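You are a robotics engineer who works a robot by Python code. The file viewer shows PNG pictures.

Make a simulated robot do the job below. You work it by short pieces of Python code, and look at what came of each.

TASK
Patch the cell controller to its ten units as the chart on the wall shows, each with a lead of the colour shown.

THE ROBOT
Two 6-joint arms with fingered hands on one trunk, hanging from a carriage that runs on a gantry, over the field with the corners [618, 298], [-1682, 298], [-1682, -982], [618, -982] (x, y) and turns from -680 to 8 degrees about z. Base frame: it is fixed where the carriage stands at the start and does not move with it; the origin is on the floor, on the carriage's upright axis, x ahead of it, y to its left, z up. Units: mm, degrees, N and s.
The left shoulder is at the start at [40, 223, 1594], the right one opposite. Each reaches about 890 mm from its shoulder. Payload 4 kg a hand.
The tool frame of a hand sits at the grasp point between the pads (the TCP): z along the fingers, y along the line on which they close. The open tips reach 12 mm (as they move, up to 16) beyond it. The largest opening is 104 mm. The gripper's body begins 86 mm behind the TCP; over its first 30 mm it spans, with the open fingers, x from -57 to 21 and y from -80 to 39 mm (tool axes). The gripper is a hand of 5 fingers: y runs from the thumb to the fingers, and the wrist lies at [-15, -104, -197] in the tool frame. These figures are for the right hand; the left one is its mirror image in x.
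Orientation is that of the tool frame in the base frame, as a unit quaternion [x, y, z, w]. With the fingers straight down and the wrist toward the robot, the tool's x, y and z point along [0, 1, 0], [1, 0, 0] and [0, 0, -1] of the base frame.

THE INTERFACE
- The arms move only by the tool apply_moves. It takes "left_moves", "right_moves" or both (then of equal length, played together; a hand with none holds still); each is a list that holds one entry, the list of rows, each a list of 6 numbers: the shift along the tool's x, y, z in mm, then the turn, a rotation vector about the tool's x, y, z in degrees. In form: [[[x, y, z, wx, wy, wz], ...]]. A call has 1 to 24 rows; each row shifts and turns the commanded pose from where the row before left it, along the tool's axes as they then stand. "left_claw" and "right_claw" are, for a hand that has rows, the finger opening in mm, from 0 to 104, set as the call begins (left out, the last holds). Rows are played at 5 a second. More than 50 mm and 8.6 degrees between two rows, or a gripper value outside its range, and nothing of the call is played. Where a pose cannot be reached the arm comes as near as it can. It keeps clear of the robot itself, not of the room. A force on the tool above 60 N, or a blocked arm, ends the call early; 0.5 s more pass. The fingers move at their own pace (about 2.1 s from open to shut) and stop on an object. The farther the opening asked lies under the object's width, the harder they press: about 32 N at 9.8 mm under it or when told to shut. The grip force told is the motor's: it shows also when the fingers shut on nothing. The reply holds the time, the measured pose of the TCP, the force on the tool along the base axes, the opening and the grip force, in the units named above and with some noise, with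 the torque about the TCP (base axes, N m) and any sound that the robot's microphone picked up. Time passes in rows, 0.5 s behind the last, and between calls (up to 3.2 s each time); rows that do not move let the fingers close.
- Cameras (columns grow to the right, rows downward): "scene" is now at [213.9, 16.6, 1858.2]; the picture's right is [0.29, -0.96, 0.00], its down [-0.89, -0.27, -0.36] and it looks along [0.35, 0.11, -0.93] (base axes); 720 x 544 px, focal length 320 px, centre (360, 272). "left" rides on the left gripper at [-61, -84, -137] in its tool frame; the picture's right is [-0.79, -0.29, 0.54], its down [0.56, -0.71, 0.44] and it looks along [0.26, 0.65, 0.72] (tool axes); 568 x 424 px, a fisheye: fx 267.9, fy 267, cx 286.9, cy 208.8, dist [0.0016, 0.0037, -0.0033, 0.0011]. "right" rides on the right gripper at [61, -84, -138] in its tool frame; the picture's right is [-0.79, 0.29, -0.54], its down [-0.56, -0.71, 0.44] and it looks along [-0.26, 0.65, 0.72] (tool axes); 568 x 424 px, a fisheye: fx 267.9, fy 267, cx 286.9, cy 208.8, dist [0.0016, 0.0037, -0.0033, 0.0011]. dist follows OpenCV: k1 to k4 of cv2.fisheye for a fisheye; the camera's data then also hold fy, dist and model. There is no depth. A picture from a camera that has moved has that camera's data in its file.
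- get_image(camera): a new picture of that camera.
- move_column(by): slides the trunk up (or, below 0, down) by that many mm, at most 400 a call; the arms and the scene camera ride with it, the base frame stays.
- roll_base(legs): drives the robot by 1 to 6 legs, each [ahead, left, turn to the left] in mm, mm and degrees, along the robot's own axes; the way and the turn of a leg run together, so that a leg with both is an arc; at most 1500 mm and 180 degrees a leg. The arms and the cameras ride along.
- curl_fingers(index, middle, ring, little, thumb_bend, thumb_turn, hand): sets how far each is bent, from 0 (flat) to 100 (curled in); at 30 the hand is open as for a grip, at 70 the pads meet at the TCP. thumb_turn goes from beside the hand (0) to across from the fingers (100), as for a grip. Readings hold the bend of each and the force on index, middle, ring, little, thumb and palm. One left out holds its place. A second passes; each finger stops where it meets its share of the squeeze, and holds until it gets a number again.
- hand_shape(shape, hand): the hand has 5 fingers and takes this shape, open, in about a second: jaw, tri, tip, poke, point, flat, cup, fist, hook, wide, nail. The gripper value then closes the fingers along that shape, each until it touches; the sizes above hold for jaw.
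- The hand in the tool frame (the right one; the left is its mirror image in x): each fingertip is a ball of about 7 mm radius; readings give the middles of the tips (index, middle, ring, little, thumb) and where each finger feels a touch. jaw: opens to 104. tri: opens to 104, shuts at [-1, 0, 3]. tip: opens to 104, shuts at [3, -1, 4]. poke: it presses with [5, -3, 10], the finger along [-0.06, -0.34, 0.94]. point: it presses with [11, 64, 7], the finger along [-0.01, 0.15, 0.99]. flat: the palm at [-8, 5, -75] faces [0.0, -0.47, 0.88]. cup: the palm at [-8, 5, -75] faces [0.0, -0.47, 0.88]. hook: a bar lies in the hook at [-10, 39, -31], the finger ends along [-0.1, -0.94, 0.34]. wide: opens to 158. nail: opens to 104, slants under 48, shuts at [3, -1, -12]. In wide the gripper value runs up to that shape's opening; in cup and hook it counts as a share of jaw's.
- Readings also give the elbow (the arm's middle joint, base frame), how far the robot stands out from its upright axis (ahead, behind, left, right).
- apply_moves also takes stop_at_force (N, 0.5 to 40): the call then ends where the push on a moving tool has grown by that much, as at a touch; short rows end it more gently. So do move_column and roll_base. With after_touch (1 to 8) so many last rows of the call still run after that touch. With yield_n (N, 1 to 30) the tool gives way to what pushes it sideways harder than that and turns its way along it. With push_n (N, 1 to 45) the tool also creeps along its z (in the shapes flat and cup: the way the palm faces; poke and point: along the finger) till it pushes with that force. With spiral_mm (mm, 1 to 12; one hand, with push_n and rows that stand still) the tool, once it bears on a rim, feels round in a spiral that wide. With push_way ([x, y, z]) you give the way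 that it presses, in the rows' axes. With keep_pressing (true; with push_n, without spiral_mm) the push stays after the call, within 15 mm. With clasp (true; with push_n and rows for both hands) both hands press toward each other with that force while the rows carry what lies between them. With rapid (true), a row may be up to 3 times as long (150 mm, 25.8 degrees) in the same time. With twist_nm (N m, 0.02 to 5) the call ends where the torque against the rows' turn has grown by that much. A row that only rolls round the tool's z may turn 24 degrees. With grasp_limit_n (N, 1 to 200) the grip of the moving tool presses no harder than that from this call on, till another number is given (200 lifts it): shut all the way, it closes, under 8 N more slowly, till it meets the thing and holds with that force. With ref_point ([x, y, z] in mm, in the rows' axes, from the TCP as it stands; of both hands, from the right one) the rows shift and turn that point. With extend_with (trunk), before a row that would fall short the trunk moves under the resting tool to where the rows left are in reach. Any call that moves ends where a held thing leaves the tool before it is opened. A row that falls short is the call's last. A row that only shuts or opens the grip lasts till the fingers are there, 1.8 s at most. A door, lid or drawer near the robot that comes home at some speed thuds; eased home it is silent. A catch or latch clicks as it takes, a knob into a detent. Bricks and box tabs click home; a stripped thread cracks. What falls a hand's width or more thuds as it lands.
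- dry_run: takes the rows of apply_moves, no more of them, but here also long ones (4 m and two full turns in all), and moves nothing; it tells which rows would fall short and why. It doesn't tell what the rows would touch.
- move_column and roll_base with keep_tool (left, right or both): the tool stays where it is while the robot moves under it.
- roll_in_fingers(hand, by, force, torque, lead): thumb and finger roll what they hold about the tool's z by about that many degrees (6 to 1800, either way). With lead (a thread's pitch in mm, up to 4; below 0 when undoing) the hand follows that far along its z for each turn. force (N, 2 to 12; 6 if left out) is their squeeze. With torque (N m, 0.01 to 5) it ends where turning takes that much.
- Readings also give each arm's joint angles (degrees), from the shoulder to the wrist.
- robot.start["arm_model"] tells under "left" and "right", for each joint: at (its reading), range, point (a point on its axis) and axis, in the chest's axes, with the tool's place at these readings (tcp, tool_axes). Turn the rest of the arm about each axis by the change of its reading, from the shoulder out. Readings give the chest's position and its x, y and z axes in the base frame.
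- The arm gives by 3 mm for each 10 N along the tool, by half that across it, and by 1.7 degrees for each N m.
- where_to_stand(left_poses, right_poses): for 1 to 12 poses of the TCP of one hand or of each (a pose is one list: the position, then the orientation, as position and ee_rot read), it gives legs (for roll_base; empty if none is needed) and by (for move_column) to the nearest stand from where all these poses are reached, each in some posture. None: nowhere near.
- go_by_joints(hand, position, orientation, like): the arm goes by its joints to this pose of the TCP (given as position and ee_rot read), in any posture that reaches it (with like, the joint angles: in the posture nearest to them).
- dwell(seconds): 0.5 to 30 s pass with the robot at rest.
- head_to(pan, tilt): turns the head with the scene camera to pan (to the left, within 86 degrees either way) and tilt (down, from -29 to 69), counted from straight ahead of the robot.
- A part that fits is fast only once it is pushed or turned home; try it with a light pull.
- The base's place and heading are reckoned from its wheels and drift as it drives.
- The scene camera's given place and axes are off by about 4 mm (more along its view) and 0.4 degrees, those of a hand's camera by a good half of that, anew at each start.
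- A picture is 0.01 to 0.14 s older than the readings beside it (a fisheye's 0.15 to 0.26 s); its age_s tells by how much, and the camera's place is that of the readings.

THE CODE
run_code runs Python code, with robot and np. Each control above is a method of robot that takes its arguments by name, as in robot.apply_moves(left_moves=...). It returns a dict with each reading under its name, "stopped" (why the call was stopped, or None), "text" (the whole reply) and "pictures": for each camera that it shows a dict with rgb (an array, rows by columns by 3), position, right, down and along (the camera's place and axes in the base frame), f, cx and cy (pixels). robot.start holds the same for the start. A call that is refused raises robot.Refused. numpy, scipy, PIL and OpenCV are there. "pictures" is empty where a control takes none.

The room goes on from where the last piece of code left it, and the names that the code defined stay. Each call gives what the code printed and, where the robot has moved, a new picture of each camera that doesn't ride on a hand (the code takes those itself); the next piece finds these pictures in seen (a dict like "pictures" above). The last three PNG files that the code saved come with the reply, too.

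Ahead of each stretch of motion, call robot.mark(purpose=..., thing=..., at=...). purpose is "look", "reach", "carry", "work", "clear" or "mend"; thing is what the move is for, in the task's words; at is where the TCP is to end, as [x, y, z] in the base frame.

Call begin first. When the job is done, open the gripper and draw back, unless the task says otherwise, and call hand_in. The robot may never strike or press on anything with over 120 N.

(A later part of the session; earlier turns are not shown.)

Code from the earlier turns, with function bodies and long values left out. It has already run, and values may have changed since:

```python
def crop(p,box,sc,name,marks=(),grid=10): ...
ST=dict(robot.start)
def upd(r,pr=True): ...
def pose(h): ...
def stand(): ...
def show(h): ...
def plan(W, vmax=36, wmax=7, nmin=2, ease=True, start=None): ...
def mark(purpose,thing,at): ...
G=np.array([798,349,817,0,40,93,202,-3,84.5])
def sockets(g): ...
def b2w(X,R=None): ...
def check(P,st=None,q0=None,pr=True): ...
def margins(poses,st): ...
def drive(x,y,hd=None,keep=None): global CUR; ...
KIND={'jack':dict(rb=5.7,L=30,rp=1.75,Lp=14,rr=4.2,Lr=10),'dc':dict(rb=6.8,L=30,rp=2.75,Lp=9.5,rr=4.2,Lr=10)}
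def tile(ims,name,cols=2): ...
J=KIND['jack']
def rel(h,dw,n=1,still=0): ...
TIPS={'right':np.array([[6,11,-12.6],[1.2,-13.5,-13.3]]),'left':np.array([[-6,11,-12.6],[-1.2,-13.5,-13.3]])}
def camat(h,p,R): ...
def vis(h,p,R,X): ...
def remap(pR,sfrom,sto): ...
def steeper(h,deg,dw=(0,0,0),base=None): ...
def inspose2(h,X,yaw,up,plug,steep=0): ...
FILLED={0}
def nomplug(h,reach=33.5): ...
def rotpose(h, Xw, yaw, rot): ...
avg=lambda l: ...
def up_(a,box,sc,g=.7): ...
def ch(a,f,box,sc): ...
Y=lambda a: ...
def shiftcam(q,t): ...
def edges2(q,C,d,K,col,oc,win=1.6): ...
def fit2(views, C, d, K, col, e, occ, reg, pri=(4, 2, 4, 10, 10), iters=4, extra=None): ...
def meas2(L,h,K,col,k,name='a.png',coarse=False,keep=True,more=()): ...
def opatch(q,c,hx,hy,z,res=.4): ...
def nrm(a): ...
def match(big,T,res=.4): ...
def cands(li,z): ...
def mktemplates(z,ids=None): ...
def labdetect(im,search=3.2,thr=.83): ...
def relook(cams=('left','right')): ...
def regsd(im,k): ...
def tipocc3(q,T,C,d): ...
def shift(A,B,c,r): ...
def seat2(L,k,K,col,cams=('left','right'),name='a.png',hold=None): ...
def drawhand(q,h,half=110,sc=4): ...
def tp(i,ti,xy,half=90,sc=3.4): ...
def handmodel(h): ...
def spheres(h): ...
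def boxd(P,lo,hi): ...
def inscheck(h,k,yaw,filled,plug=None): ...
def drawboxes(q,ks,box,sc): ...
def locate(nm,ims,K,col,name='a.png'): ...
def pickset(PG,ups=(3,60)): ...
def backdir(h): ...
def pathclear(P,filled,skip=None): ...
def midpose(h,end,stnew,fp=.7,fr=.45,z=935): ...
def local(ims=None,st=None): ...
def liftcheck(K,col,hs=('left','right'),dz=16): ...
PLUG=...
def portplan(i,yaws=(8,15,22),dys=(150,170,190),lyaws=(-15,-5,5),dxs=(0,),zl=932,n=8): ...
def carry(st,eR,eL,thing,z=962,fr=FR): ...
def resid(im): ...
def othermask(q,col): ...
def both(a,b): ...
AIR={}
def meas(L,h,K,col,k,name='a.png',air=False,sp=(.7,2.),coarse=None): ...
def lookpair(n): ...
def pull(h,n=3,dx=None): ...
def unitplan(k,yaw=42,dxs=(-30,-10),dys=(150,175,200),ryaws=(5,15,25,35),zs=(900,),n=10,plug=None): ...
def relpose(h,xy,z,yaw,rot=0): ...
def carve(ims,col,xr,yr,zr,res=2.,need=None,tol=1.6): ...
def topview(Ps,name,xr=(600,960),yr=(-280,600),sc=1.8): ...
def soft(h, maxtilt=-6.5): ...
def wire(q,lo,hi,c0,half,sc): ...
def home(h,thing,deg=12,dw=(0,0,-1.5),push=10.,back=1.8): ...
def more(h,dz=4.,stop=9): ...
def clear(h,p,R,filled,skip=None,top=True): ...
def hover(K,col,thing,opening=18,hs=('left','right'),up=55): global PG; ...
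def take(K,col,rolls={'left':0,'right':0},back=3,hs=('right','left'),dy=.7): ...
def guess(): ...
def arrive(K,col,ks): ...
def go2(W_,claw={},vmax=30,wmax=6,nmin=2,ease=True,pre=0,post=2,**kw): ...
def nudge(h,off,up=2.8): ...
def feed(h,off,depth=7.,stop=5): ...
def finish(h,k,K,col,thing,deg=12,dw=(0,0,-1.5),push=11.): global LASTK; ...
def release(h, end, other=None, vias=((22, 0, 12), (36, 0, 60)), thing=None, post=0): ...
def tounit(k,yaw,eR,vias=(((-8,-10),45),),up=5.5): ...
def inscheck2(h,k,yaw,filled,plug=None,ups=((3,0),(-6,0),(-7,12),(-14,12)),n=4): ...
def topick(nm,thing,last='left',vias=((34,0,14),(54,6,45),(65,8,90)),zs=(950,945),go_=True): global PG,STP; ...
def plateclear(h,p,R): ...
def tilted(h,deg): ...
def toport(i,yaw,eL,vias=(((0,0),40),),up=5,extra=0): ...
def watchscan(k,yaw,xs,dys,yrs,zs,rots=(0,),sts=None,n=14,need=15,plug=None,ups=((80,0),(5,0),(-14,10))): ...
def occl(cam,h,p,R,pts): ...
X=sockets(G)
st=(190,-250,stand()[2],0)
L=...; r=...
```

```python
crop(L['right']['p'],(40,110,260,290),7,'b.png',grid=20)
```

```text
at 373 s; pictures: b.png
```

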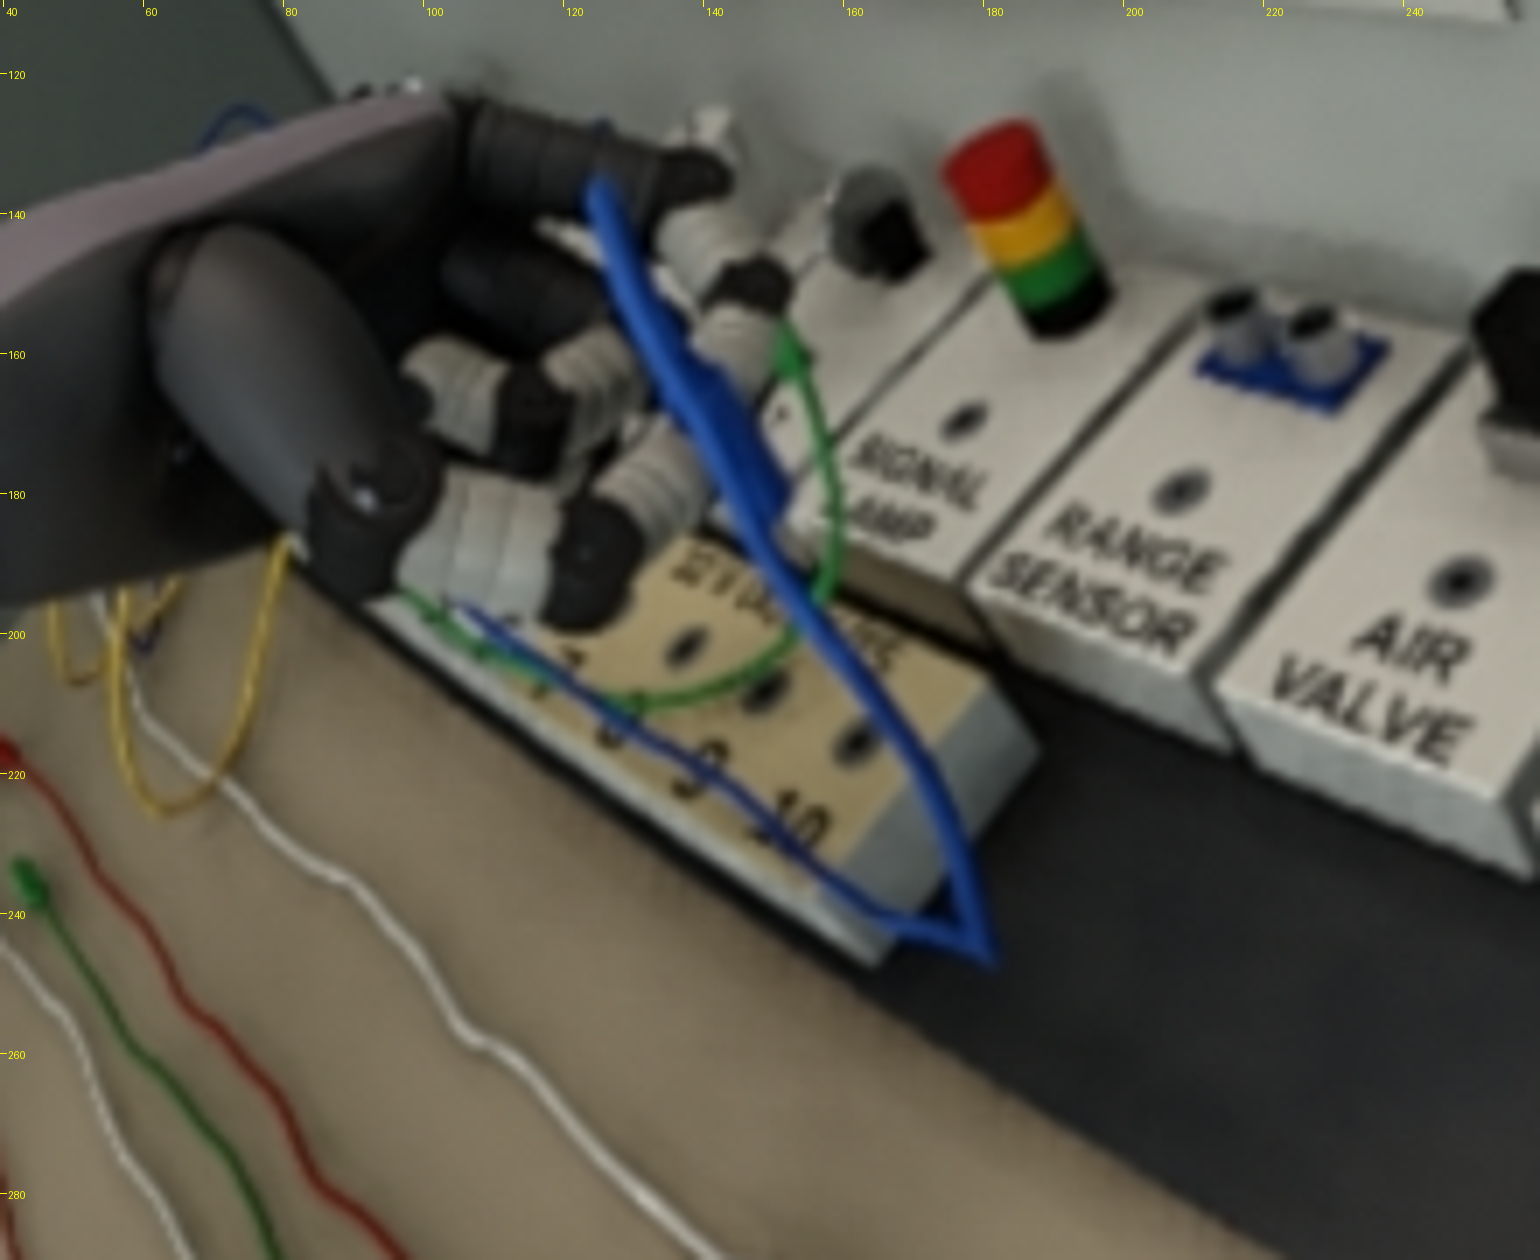

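```python
Pb=carve([L['right'],L['left']],'b',(700,900),(-200,170),(780,1030),2.)
Pb2=carve([L['right'],L['scene']],'b',(700,900),(-200,170),(780,1030),2.)
Pg=carve([L['right'],L['scene']],'g',(700,900),(-100,280),(780,960),2.)
topview([(Pb,(80,140,255)),(Pb2,(160,200,255)),(Pg,(60,255,90))],'a.png',xr=(680,960),yr=(-260,320),sc=2.2)
```

```text
at 373 s; pictures: a.png
```

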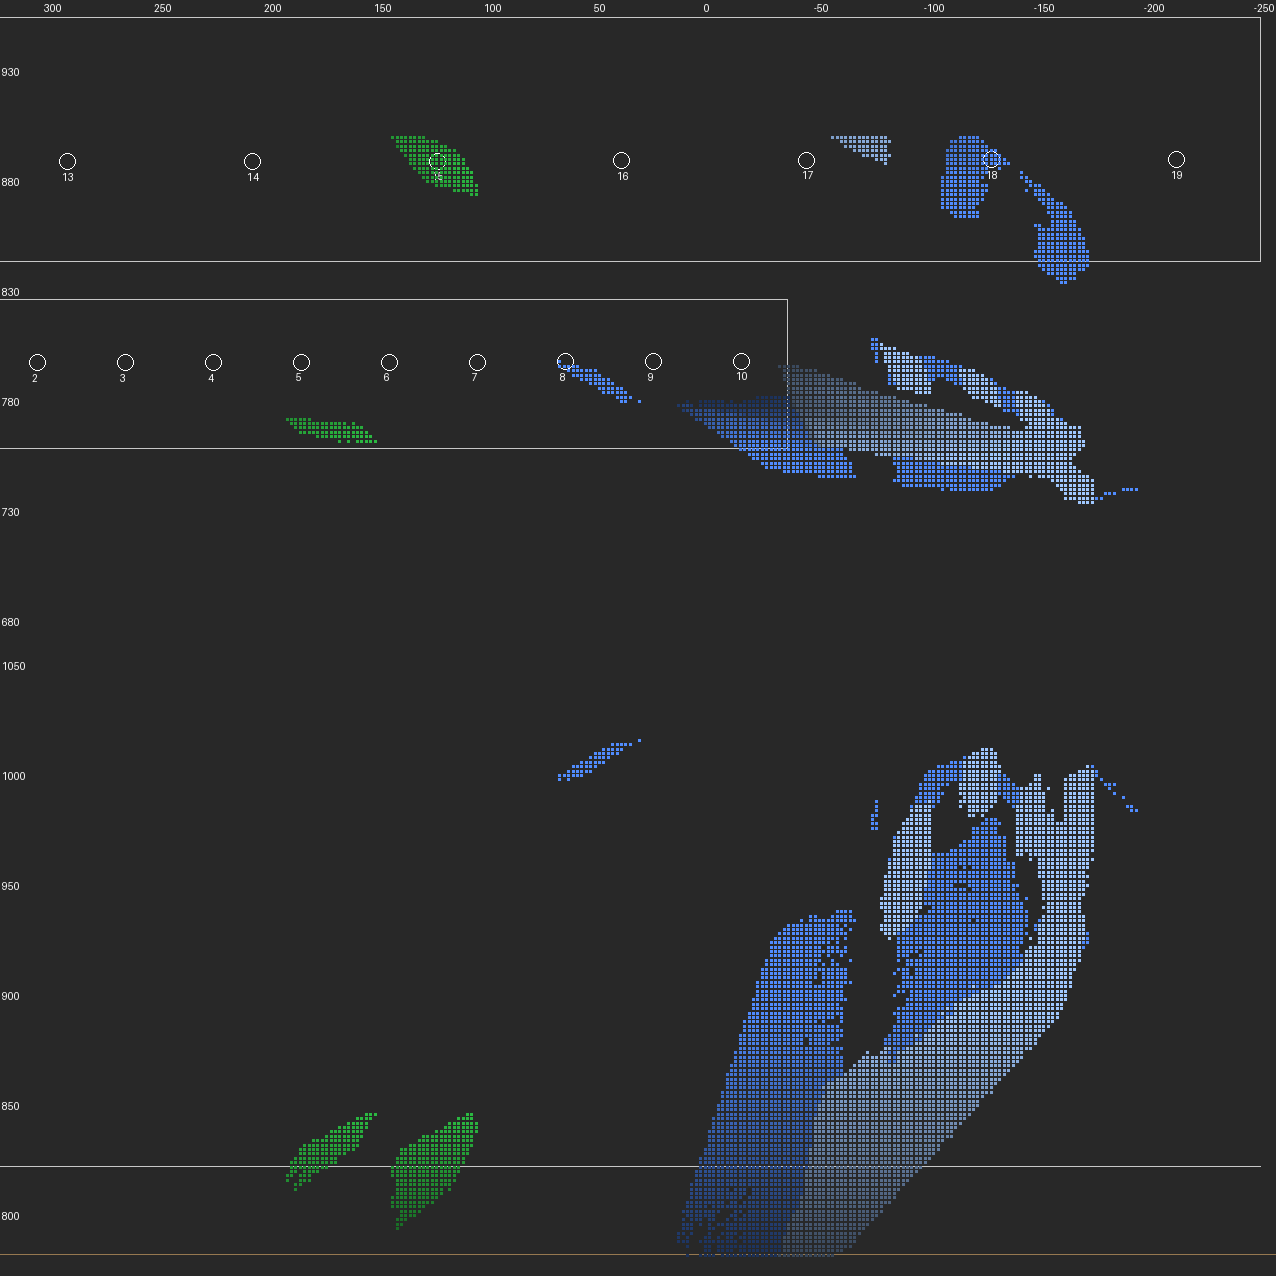

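```python
X=sockets(G);pl=soft('left');print(pl,inscheck2('left',17,46,FILLED,pl,((3,0),(-6,0),(-7,10),(-14,10))))
WL=[rotpose('left',(748,-70,912),28,0),rotpose('left',(742,-62,880),29,0),rotpose('left',(800,-58,884),37,0),inspose2('left',X[17]+[-16,-8,0],45,26,pl),inspose2('left',X[17],46,5,pl)]
P=plan({'left':WL},22,5);check(P);pathclear(P,FILLED,17)
for p,R in zip(*P['left']): print(np.round(b2w(p+R@TIPS['left'].mean(0))),clear('left',p,R,FILLED)[0])
```

```text
(array([20.41,  5.28, 11.48]), array([0.75, 0.2 , 0.64])) [('units', (1.3, 'l1')), ('orn17', (1.9, 'i2')), ('ctrl', (12.1, 'l2')), ('orn16', (18.3, 'i1'))]
 chk left rows 14 err 0.0 margin 4.3 dq 6 minq6 28 [ 26.32  -4.43  52.67 -14.32 -28.4   86.13]
 clear left ('orn17', (9.6, 'i2'), 14)
[792. -86. 948.] ('ctrl', (107.7, 'l1'))
[782. -83. 944.] ('ctrl', (103.7, 'l1'))
[766. -78. 935.] ('ctrl', (94.5, 'l1'))
[753. -73. 921.] ('ctrl', (83.2, 'l1'))
[746. -68. 904.] ('ctrl', (68.9, 'l1'))
[742. -63. 882.] ('ctrl', (51.0, 'l1'))
[749. -61. 881.] ('ctrl', (47.8, 'l1'))
[771. -59. 883.] ('ctrl', (43.4, 'l1'))
[796. -58. 884.] ('ctrl', (43.9, 'l1'))
[817. -57. 884.] ('ctrl', (42.2, 'l1'))
[839. -56. 883.] ('ctrl', (38.5, 'l1'))
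[859. -54. 882.] ('ctrl', (34.8, 'l1'))
[874. -51. 878.] ('orn16', (30.1, 'i1'))
[882. -47. 866.] ('orn17', (16.0, 'i2'))
[885. -45. 860.] ('orn17', (9.6, 'i2'))
at 373 s; pictures: none, as the robot has not moved
```

```python
WL=[rotpose('left',(748,-70,910),28,0),rotpose('left',(740,-62,872),29,0),rotpose('left',(800,-58,878),37,0),inspose2('left',X[17]+[-16,-8,0],46,24,pl),inspose2('left',X[17],47.5,5.5,pl)]
pathclear(plan({'left':WL},22,5),FILLED,17)
r=go2({'left':WL},vmax=20,wmax=5);show('left')
L=relook(('left','right','scene'));off,dw=meas(L,'left',J,'b',17)
tile([crop(L[c]['p'],(0,0,568,424),1.7,None,grid=50) for c in('left','right')],'b.png')
```

```text
clear left ('orn17', (10.4, 'i2'), 14)
 chk left rows 15 err 0.0 margin 4.3 dq 6 minq6 28 [ 26.2   -4.81  52.33 -17.65 -28.3   89.9 ]
t 376.2 stopped None left joints allow a turn about the tool's z of: [20.0, -70.0]
left p [888.7, -50.0, 849.2] F [-0.3, 0.6, 0.2] w 5.8 gf 5.5 ff [4.9, 0.1, 0.1, 0.0, 5.0, 0.0] q [ 26.3  -4.7  52.  -17.5 -27.9  90. ]
[(3, 11, 0.39, [0.28, 0.86, -0.24]), (6, 3, 0.75, [0.64, 0.09, -0.4]), (6, 0, 0.3, [-0.12, -0.09, 0.13])]
left tip-socket [-1.06  1.72  5.7 ] sd [0.48 0.3  0.32] lean [-2.85  6.05] | along 4.1 below 4.0 tilt n -13.0 e 6.2 rms 0.62 [24, 31]
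   by the in-air lie [ 0.19 -1.02  5.54] | rear moved px [4.39 0.36] tips moved [ 0.   0.  -0.7  1.7 -0.3  0.4]
at 376 s; pictures: scene, a.png, b.png
```

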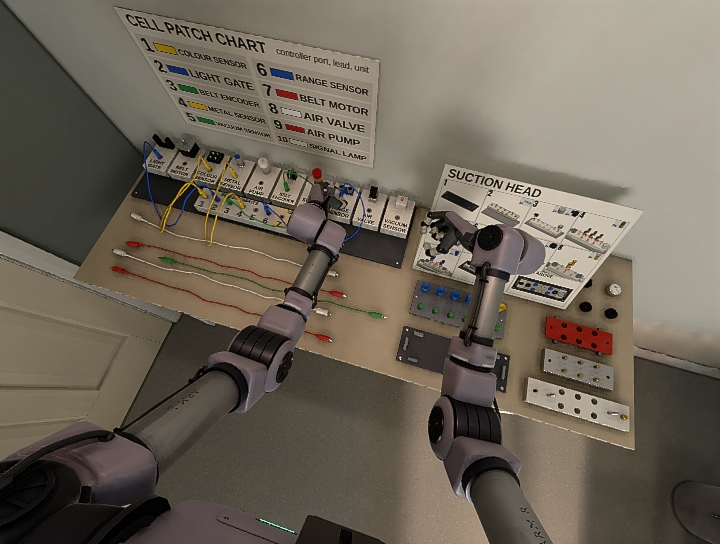

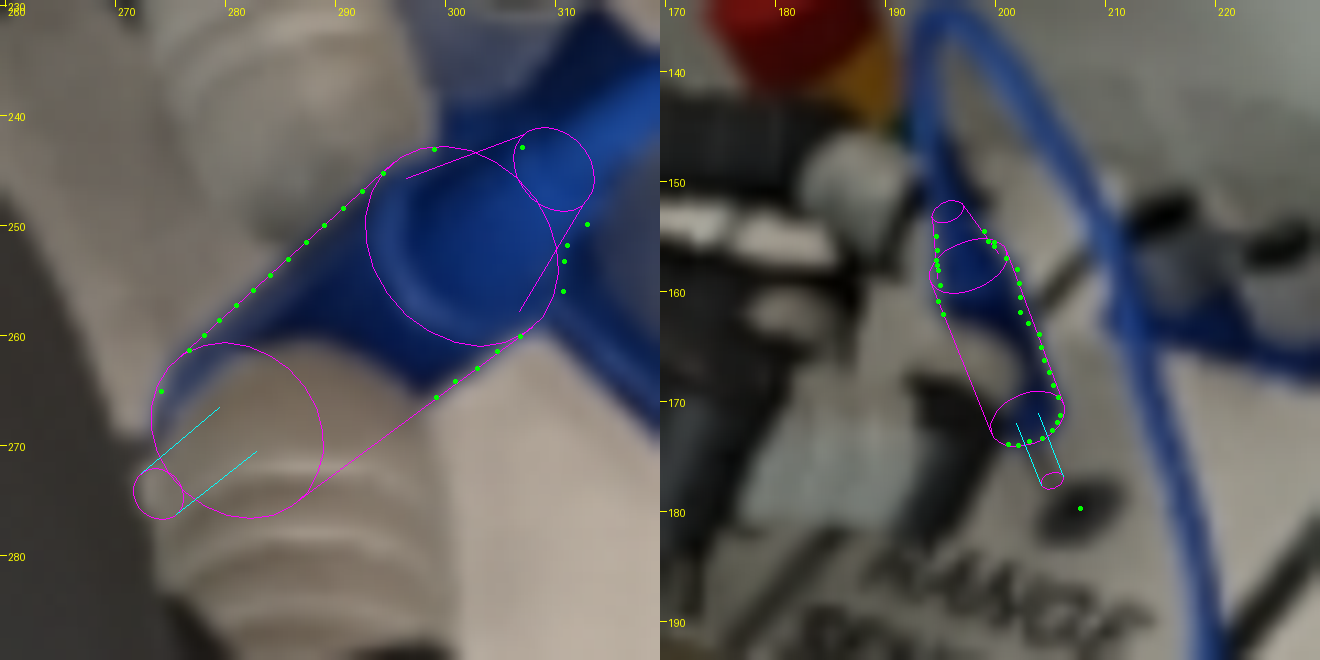

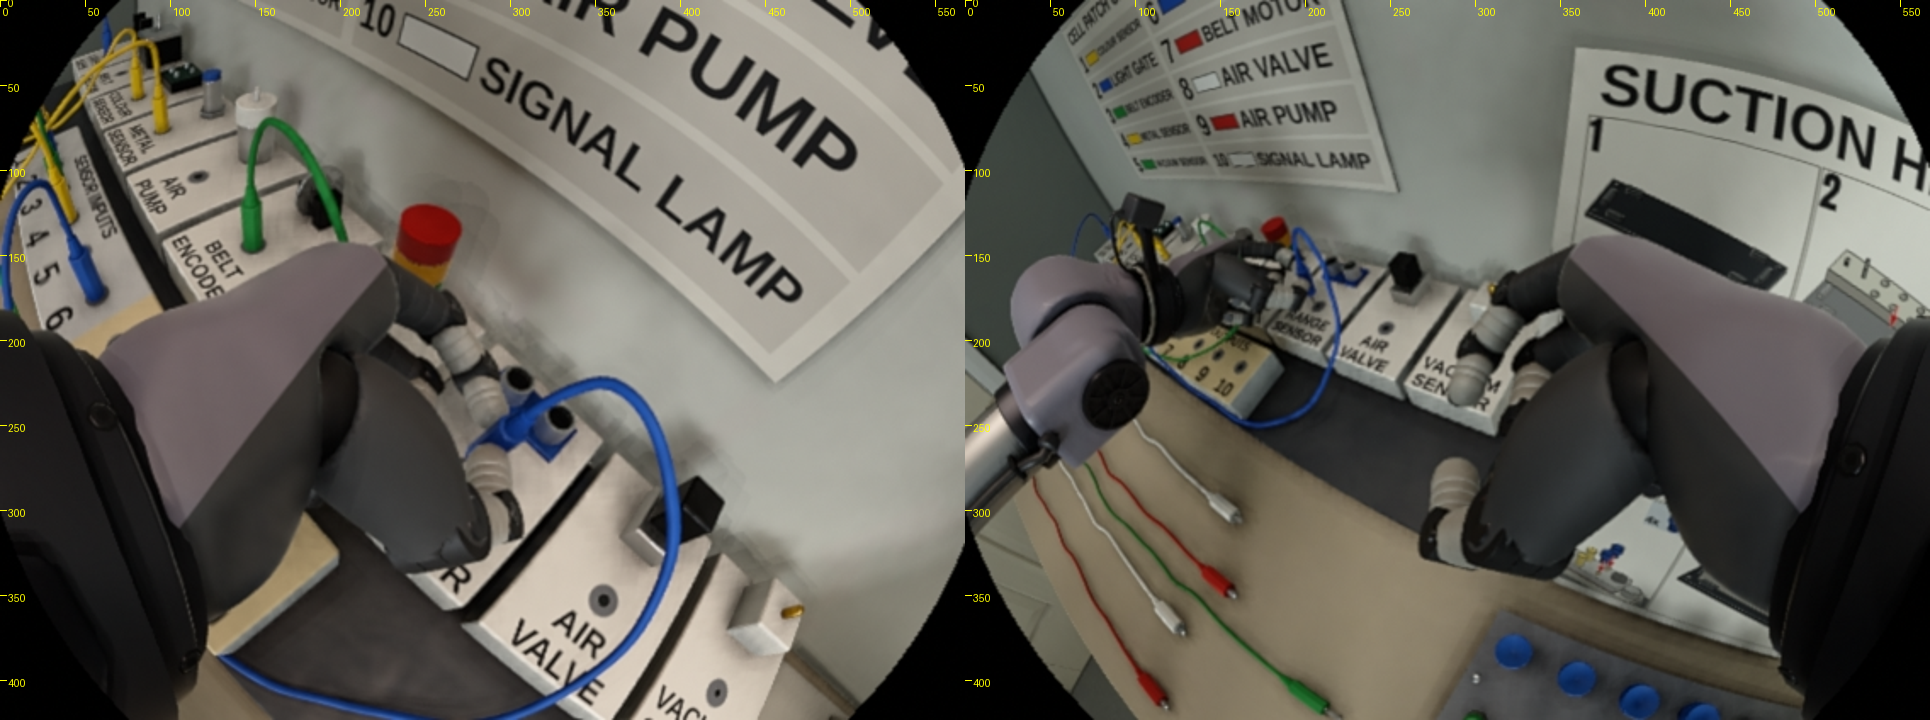

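```python
for sp in((1.5,6),(1.5,6),(2.5,12)):
    off,dw=meas(L,'left',J,'b',17,sp=sp)
p,R=pose('left');print(clear('left',p,R,FILLED)[:4]);print(ST['left_touch'])
print(clear('left',p+[0,0,-11],R,FILLED)[:4])
```

```text
left tip-socket [-1.3   1.75  5.8 ] sd [0.52 0.34 0.36] lean [-3.3   6.11] | along 4.0 below 4.0 tilt n -13.3 e 6.0 rms 0.58 [24, 32]
   by the in-air lie [ 0.19 -1.02  5.54] | rear moved px [4.39 0.36] tips moved [ 0.   0.  -0.7  1.7 -0.3  0.4]
left tip-socket [-1.3   1.75  5.8 ] sd [0.52 0.34 0.36] lean [-3.3   6.11] | along 4.0 below 4.0 tilt n -13.3 e 6.0 rms 0.58 [24, 32]
   by the in-air lie [ 0.19 -1.02  5.54] | rear moved px [4.39 0.36] tips moved [ 0.   0.  -0.7  1.7 -0.3  0.4]
left tip-socket [-1.28  1.8   5.68] sd [0.53 0.34 0.38] lean [-3.16  6.17] | along 4.2 below 4.0 tilt n -13.3 e 6.1 rms 0.56 [23, 32]
   by the in-air lie [ 0.19 -1.02  5.54] | rear moved px [4.39 0.36] tips moved [ 0.   0.  -0.7  1.7 -0.3  0.4]
[('orn17', (10.3, 'i2')), ('units', (12.4, 'l1')), ('orn16', (19.2, 'i1')), ('ctrl', (20.9, 'l2'))]
[[-4.4, 4.6, -6.8], None, None, None, [-0.6, -6.2, -9.6]]
[('units', (1.4, 'l1')), ('orn17', (3.4, 'i2')), ('ctrl', (11.5, 'l2')), ('orn16', (19.2, 'i1'))]
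at 376 s; pictures: a.png
```

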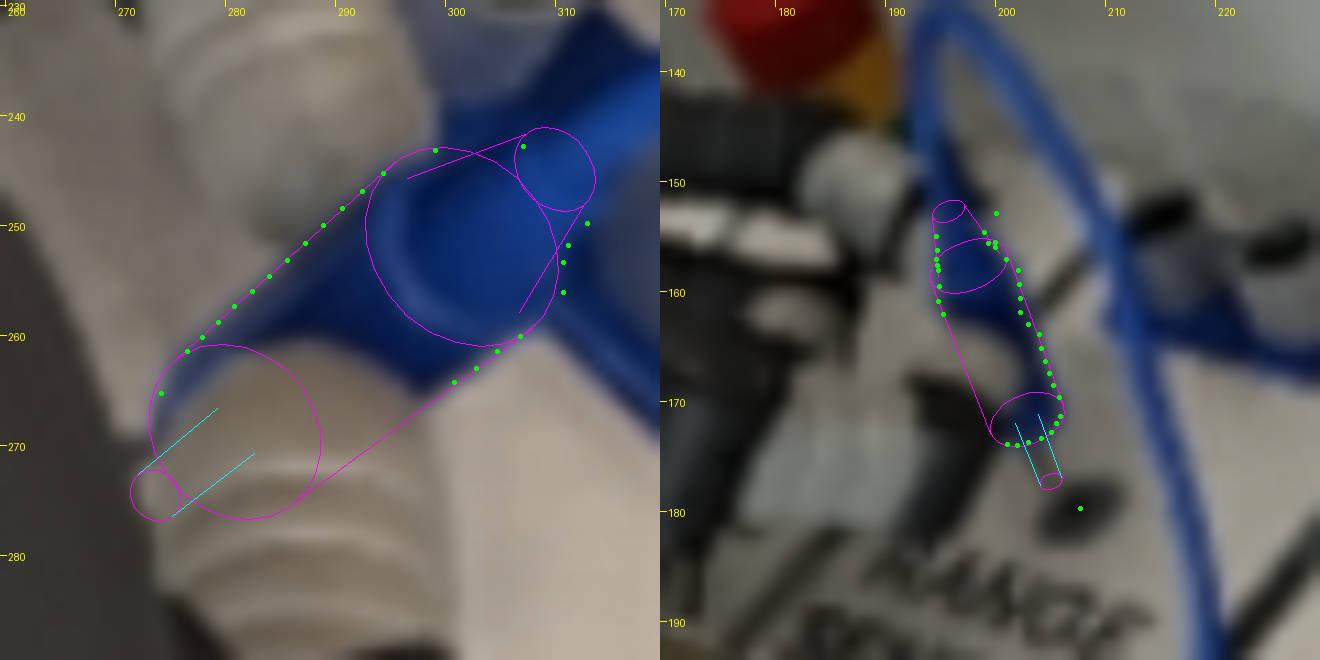

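```python
AIR['left']=PLUG['left'];AIR['leftim']=L['left']
nudge('left',off+[-.15,.3,0],2.6)
L=relook(('left','right'));off,dw=meas(L,'left',J,'b',17,sp=(1.,4))
```

```text
t 376.9 stopped None left joints allow a turn about the tool's z of: [20.0, -70.0]
left p [890.5, -51.4, 845.9] F [0.1, -0.4, -0.2] w 5.8 gf 5.2 ff [4.9, 0.0, 0.0, 0.0, 5.0, 0.1] q [ 26.9  -4.8  50.4 -18.4 -26.9  90.9]
[(3, 11, 0.33, [-0.65, -0.2, 0.86]), (6, 2, 0.85, [0.68, 0.19, -0.42])]
left tip-socket [-0.07  0.44  3.11] sd [0.56 0.33 0.34] lean [-3.77  6.33] | along 3.8 below 3.8 tilt n -13.8 e 5.8 rms 0.44 [24, 31]
   by the in-air lie [0.5  0.33 2.78] | rear moved px [ 0.02 -0.04] tips moved [0. 0. 0. 0. 0. 0.]
at 377 s; pictures: scene, a.png
```

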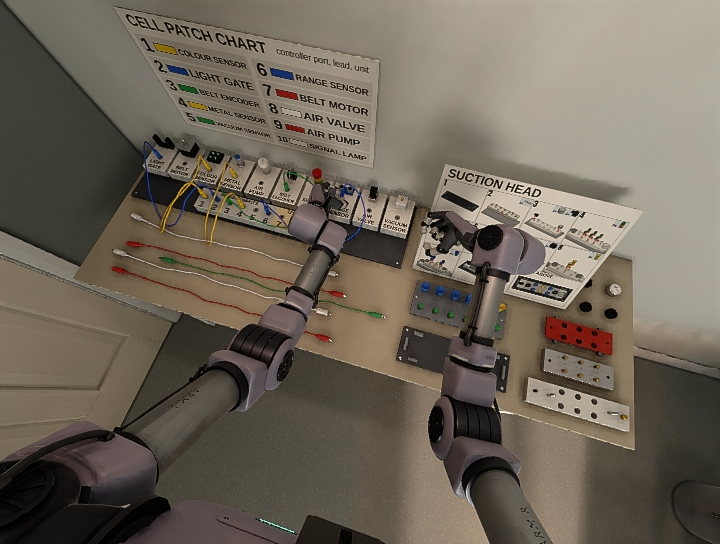

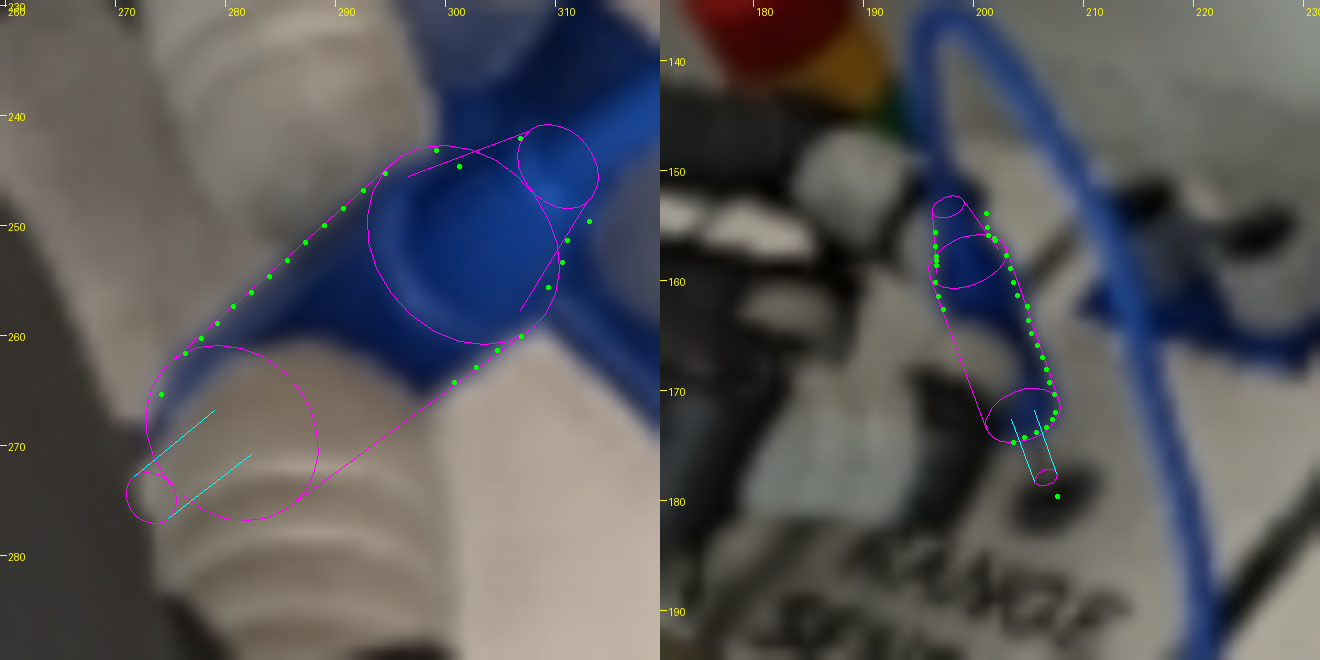

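```python
def feed2(h,off,dw,depth=6.5,first=3.,f=.8,arm=33,stop=5):
    z0=pose(h)[0][2];l=np.array([dw[0],dw[1],0.])/-dw[2];d0=float(np.clip(off[2]-2,0,2))
    rows=rel(h,(-off[0],-off[1],-d0),1,0)+rel(h,first*l*.8+[0,0,-(off[2]-d0+first)],3,0)+rel(h,f*(arm-first)*l+[0,0,-(depth-first)],3)
    r=upd(robot.apply_moves(**{h+'_moves':[rows]},stop_at_force=stop));show(h);print('went %.1f of %.1f'%(z0-pose(h)[0][2],off[2]+depth));return r
mark('work','blue plug into the range sensor',pose('left')[0]+[-2,3,-17])
r=feed2('left',off+[.2,-.05,0],dw)
L=relook(('left','right'));off,dw=meas(L,'left',J,'b',17,sp=(1.5,6))
```

```text
t 378.8 stopped None left joints allow a turn about the tool's z of: [20.0, -70.0]
left p [888.9, -49.5, 837.7] F [-0.7, -0.6, 4.0] w 6.2 gf 11.9 ff [8.7, 0.0, 0.0, 0.1, 8.5, 0.0] q [ 26.9  -4.5  48.5 -19.1 -24.9  91.9]
went 8.2 of 9.6
[(4, 12, 0.32, [-0.22, 0.04, 0.31]), (4, 2, 0.55, [0.44, 0.14, -0.34])]
left tip-socket [ 0.11  1.27 -5.26] sd [0.7  0.5  0.45] lean [-0.16  3.69] | along 4.4 below 3.3 tilt n -9.4 e 6.2 rms 0.55 [23, 32]
   by the in-air lie [-1.58  2.43 -5.65] | rear moved px [-3.1  -0.32] tips moved [ 0.   0.   0.  -1.4  0.3  0.1]
at 379 s; pictures: scene, a.png
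```

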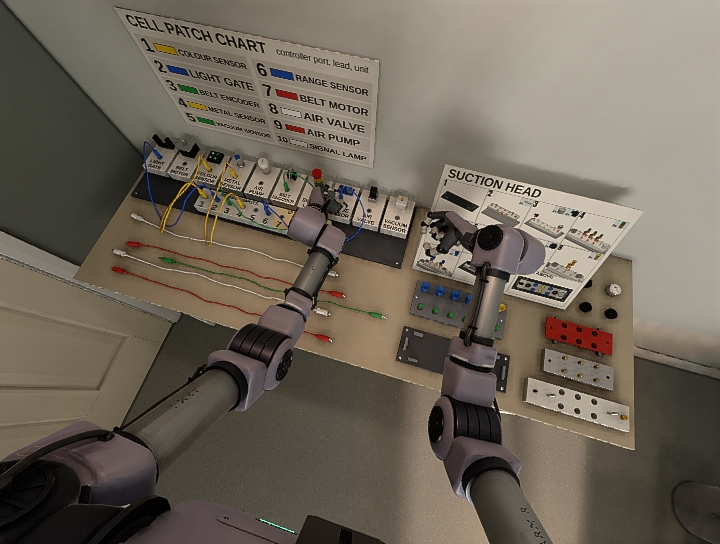

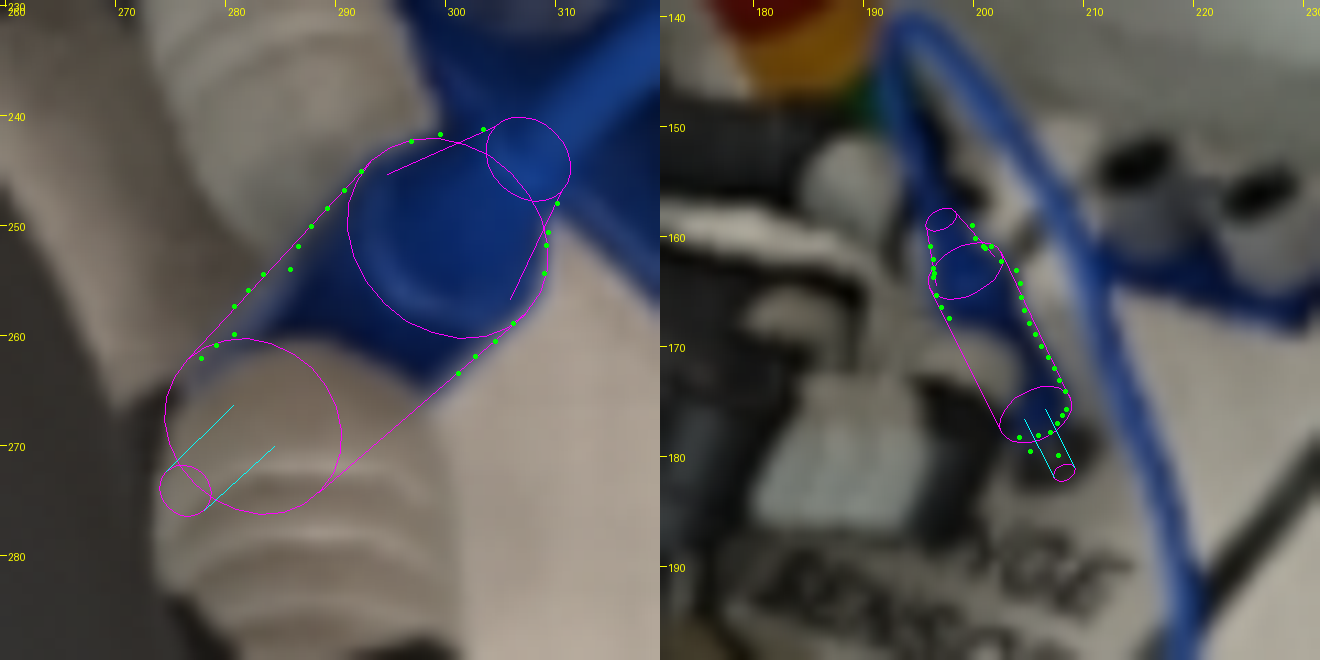

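```python
for dg in(9,11,13):
    p,R=steeper('left',dg,(0,1.2,-1.5));print(dg,clear('left',p+[0,0,-8],R,FILLED)[:3],margins([('left',p+[0,0,-8],R)],stand()))
sn,L=finish('left',17,J,'b','blue plug into the range sensor',11,(0,1.2,-1.5),11)
print(sn,FILLED)
```

```text
9 [('units', (0.7, 'l1')), ('orn17', (2.9, 'i2')), ('ctrl', (10.2, 'l2'))] [7.29]
11 [('orn17', (2.8, 'i2')), ('units', (2.9, 'l1')), ('ctrl', (11.8, 'l2'))] [7.1]
13 [('orn17', (2.8, 'i2')), ('units', (5.0, 'l1')), ('ctrl', (13.5, 'l2'))] [6.86]
 chk left rows 3 err 0.0 margin 8.0 dq 4 minq6 29 [ 30.3   -5.99  46.01 -26.16 -35.03  91.46]
t 379.8 stopped None left joints allow a turn about the tool's z of: [30.0, -50.0]
left p [886.1, -48.5, 834.8] F [2.1, -1.7, 3.1] w 4.2 gf 19.9 ff [18.8, 0.0, 0.0, 0.0, 18.5, 0.0] q [ 30.2  -5.9  46.2 -25.6 -35.3  90.9]
t 381.6 stopped None left joints allow a turn about the tool's z of: [30.0, -50.0] | heard: snap
left p [886.8, -48.1, 825.9] F [1.4, -1.0, 8.0] w 4.9 gf 19.8 ff [19.8, 0.0, 0.0, 0.0, 19.3, 0.1] q [ 30.7  -5.8  43.6 -27.  -33.3  92.6]
went 8.9 SNAP
t 383.1 stopped None left joints allow a turn about the tool's z of: [30.0, -50.0]
left p [885.1, -48.3, 830.0] F [0.7, 0.2, -5.0] w 1.8 gf 12.6 ff [11.2, 0.1, 0.0, 0.0, 11.5, 0.0] q [ 30.4  -5.8  45.1 -26.1 -34.6  91.5]
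pull: rose 4.1 mean [1.28, -0.06, -5.19]
[(2, 8, 0.67, [-0.65, 0.17, 0.25]), (4, 3, 0.73, [0.52, -0.05, -0.45])]
front face - socket [ 1.28 -0.29 -0.86] lean [3.8  0.35] rms 1.09 [25, 37]
True {0, 1, 2, 3, 5, 10, 12, 13, 15, 17}
at 383 s; pictures: scene, a.png
```

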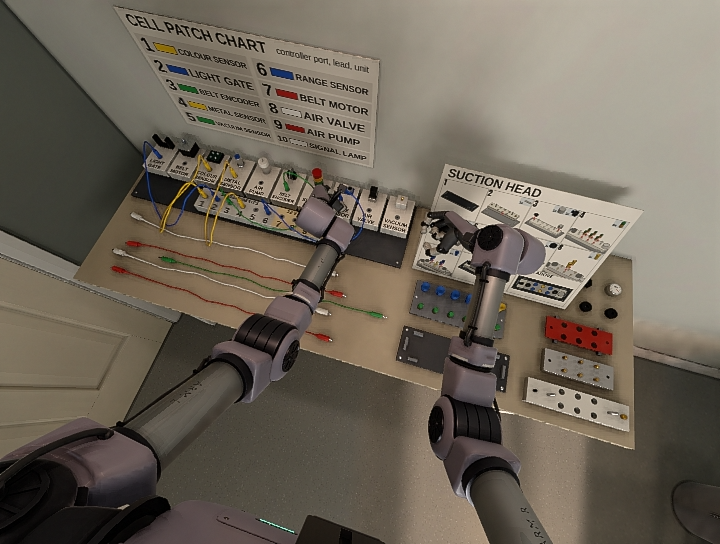

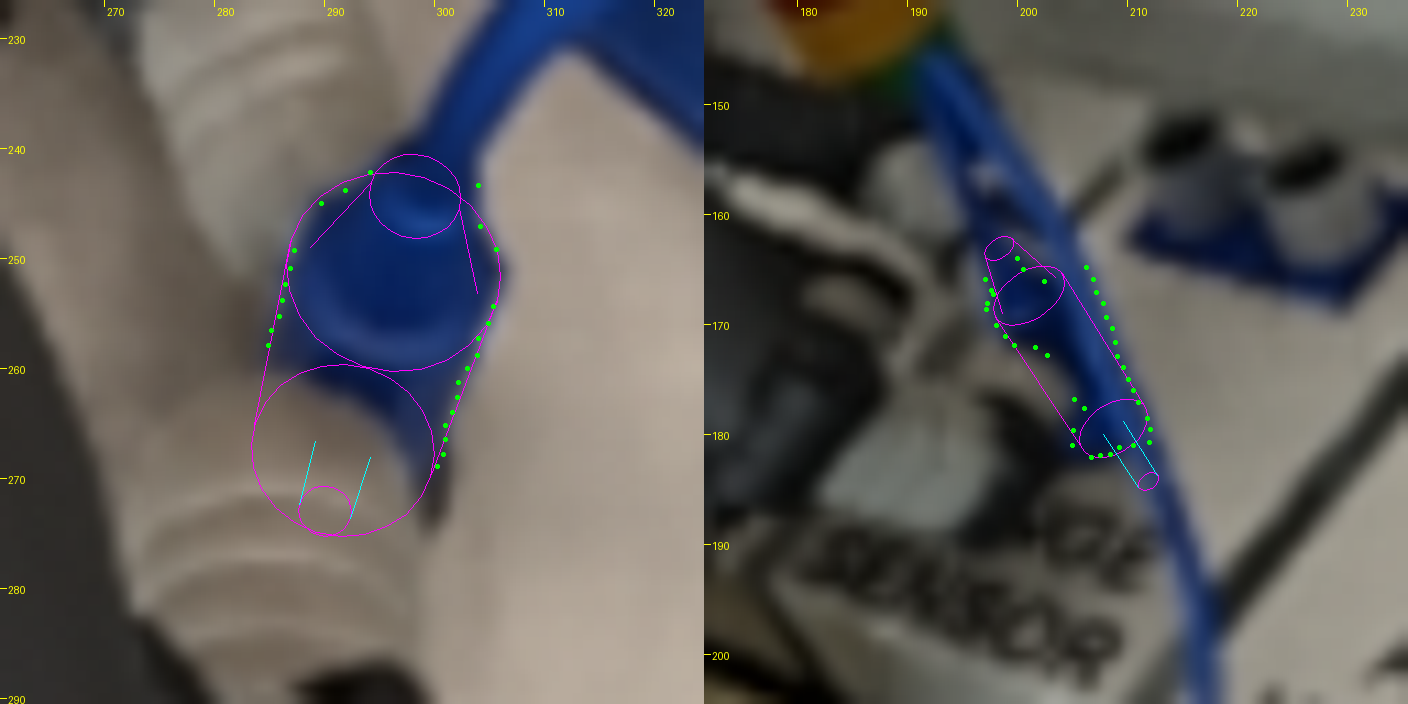

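```python
topick('R2','blue plug in the range sensor',go_=False)
print(stand(),KIND['dc'])
```

```text
pick stand [ -20.  188. 1354.    0.] [4.84 2.8  4.24 2.09]
left 0.8 0.55 [764.11  34.48 950.  ] 2.312909929351303 ('plug5', (123.3, 'i2'))
right 0.8 0.55 [ 722.86 -521.59  945.  ] 4.413354063678619 ('card', (84.2, 'i1'))
(188.3, -259.0, 1354.0, np.float64(-0.47554405008264844)) {'rb': 6.8, 'L': 30, 'rp': 2.75, 'Lp': 9.5, 'rr': 4.6, 'Lr': 10}
at 383 s; pictures: none, as the robot has not moved
```

```python
r=topick('R2','blue plug in the range sensor')
show('left');show('right')
D=KIND['dc']
if not r['stopped']:
    L=hover(D,'r','red lead for port 7',opening=20)
    crop(L['scene']['p'],(220,120,560,340),5,'c.png',grid=20)
```

```text
pick stand [ -20.  188. 1354.    0.] [4.84 2.8  4.24 2.09]
left 0.8 0.55 [764.11  34.48 950.  ] 2.312909929351303 ('plug5', (123.3, 'i2'))
right 0.8 0.55 [ 722.86 -521.59  945.  ] 4.413354063678619 ('card', (84.2, 'i1'))
 clear left ('units', (9.1, 'l1'), 1)
 clear right ('card', (35.6, 'l1'), 1)
 chk left rows 16 err 0.0 margin 2.3 dq 7 minq6 37 [ 16.12  -8.99  90.44 -39.05 -68.81  33.25]
 chk right rows 16 err 0.0 margin 2.8 dq 4 minq6 81 [ 14.34  -6.59 102.36 -11.78 -81.5   -3.78]
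t 388.2 stopped None left joints allow a turn about the tool's z of: [140.0, -110.0] | right joints allow a turn about the tool's z of: [10.0, -90.0]
left p [765.4, 36.8, 950.0] F [0.9, 0.2, 1.1] w 22.5 gf 0.1 ff [0.0, 0.0, 0.0, 0.0, 0.0, 0.0] q [ 15.9  -8.8  90.3 -39.2 -68.4  33.5]
right p [724.1, -521.8, 941.8] F [-0.9, -0.4, 0.5] w 22.5 gf 0.1 ff [0.0, 0.0, 0.0, 0.0, 0.0, 0.0] q [ 14.1  -6.3 102.1 -11.3 -81.   -3.4]
t 391.3 stopped None 
stand [ -28.8   190.8  1355.5     0.72]
[(9, 0, 0.17, [0.0, 0.01, 0.05])]
 chk left rows 9 err 0.0 margin 0.7 dq 6 minq6 47 [ 11.56  -8.81  61.94 -76.43 -47.35  34.86]
 chk right rows 9 err 0.0 margin 2.1 dq 11 minq6 48 [  7.89  -7.72  67.02 -74.29 -48.18  33.42]
t 394.1 stopped None left joints allow a turn about the tool's z of: [130.0, -60.0] | right joints allow a turn about the tool's z of: [70.0, -140.0]
[(0, 0, 0.0, [0.0, 0.0, 0.0]), (0, 0, 0.0, [0.0, 0.0, 0.0]), (10, 0, 0.38, [0.02, 0.01, 0.04])]
plug [524.3  493.42 786.29] [ 0.03  1.   -0.02] rms 0.65 [42]
plug [ 509.25 -120.22  786.21] [ 0.   -1.   -0.04] rms 0.74 [39]
at 394 s; pictures: scene, a.png, b.png, c.png
```

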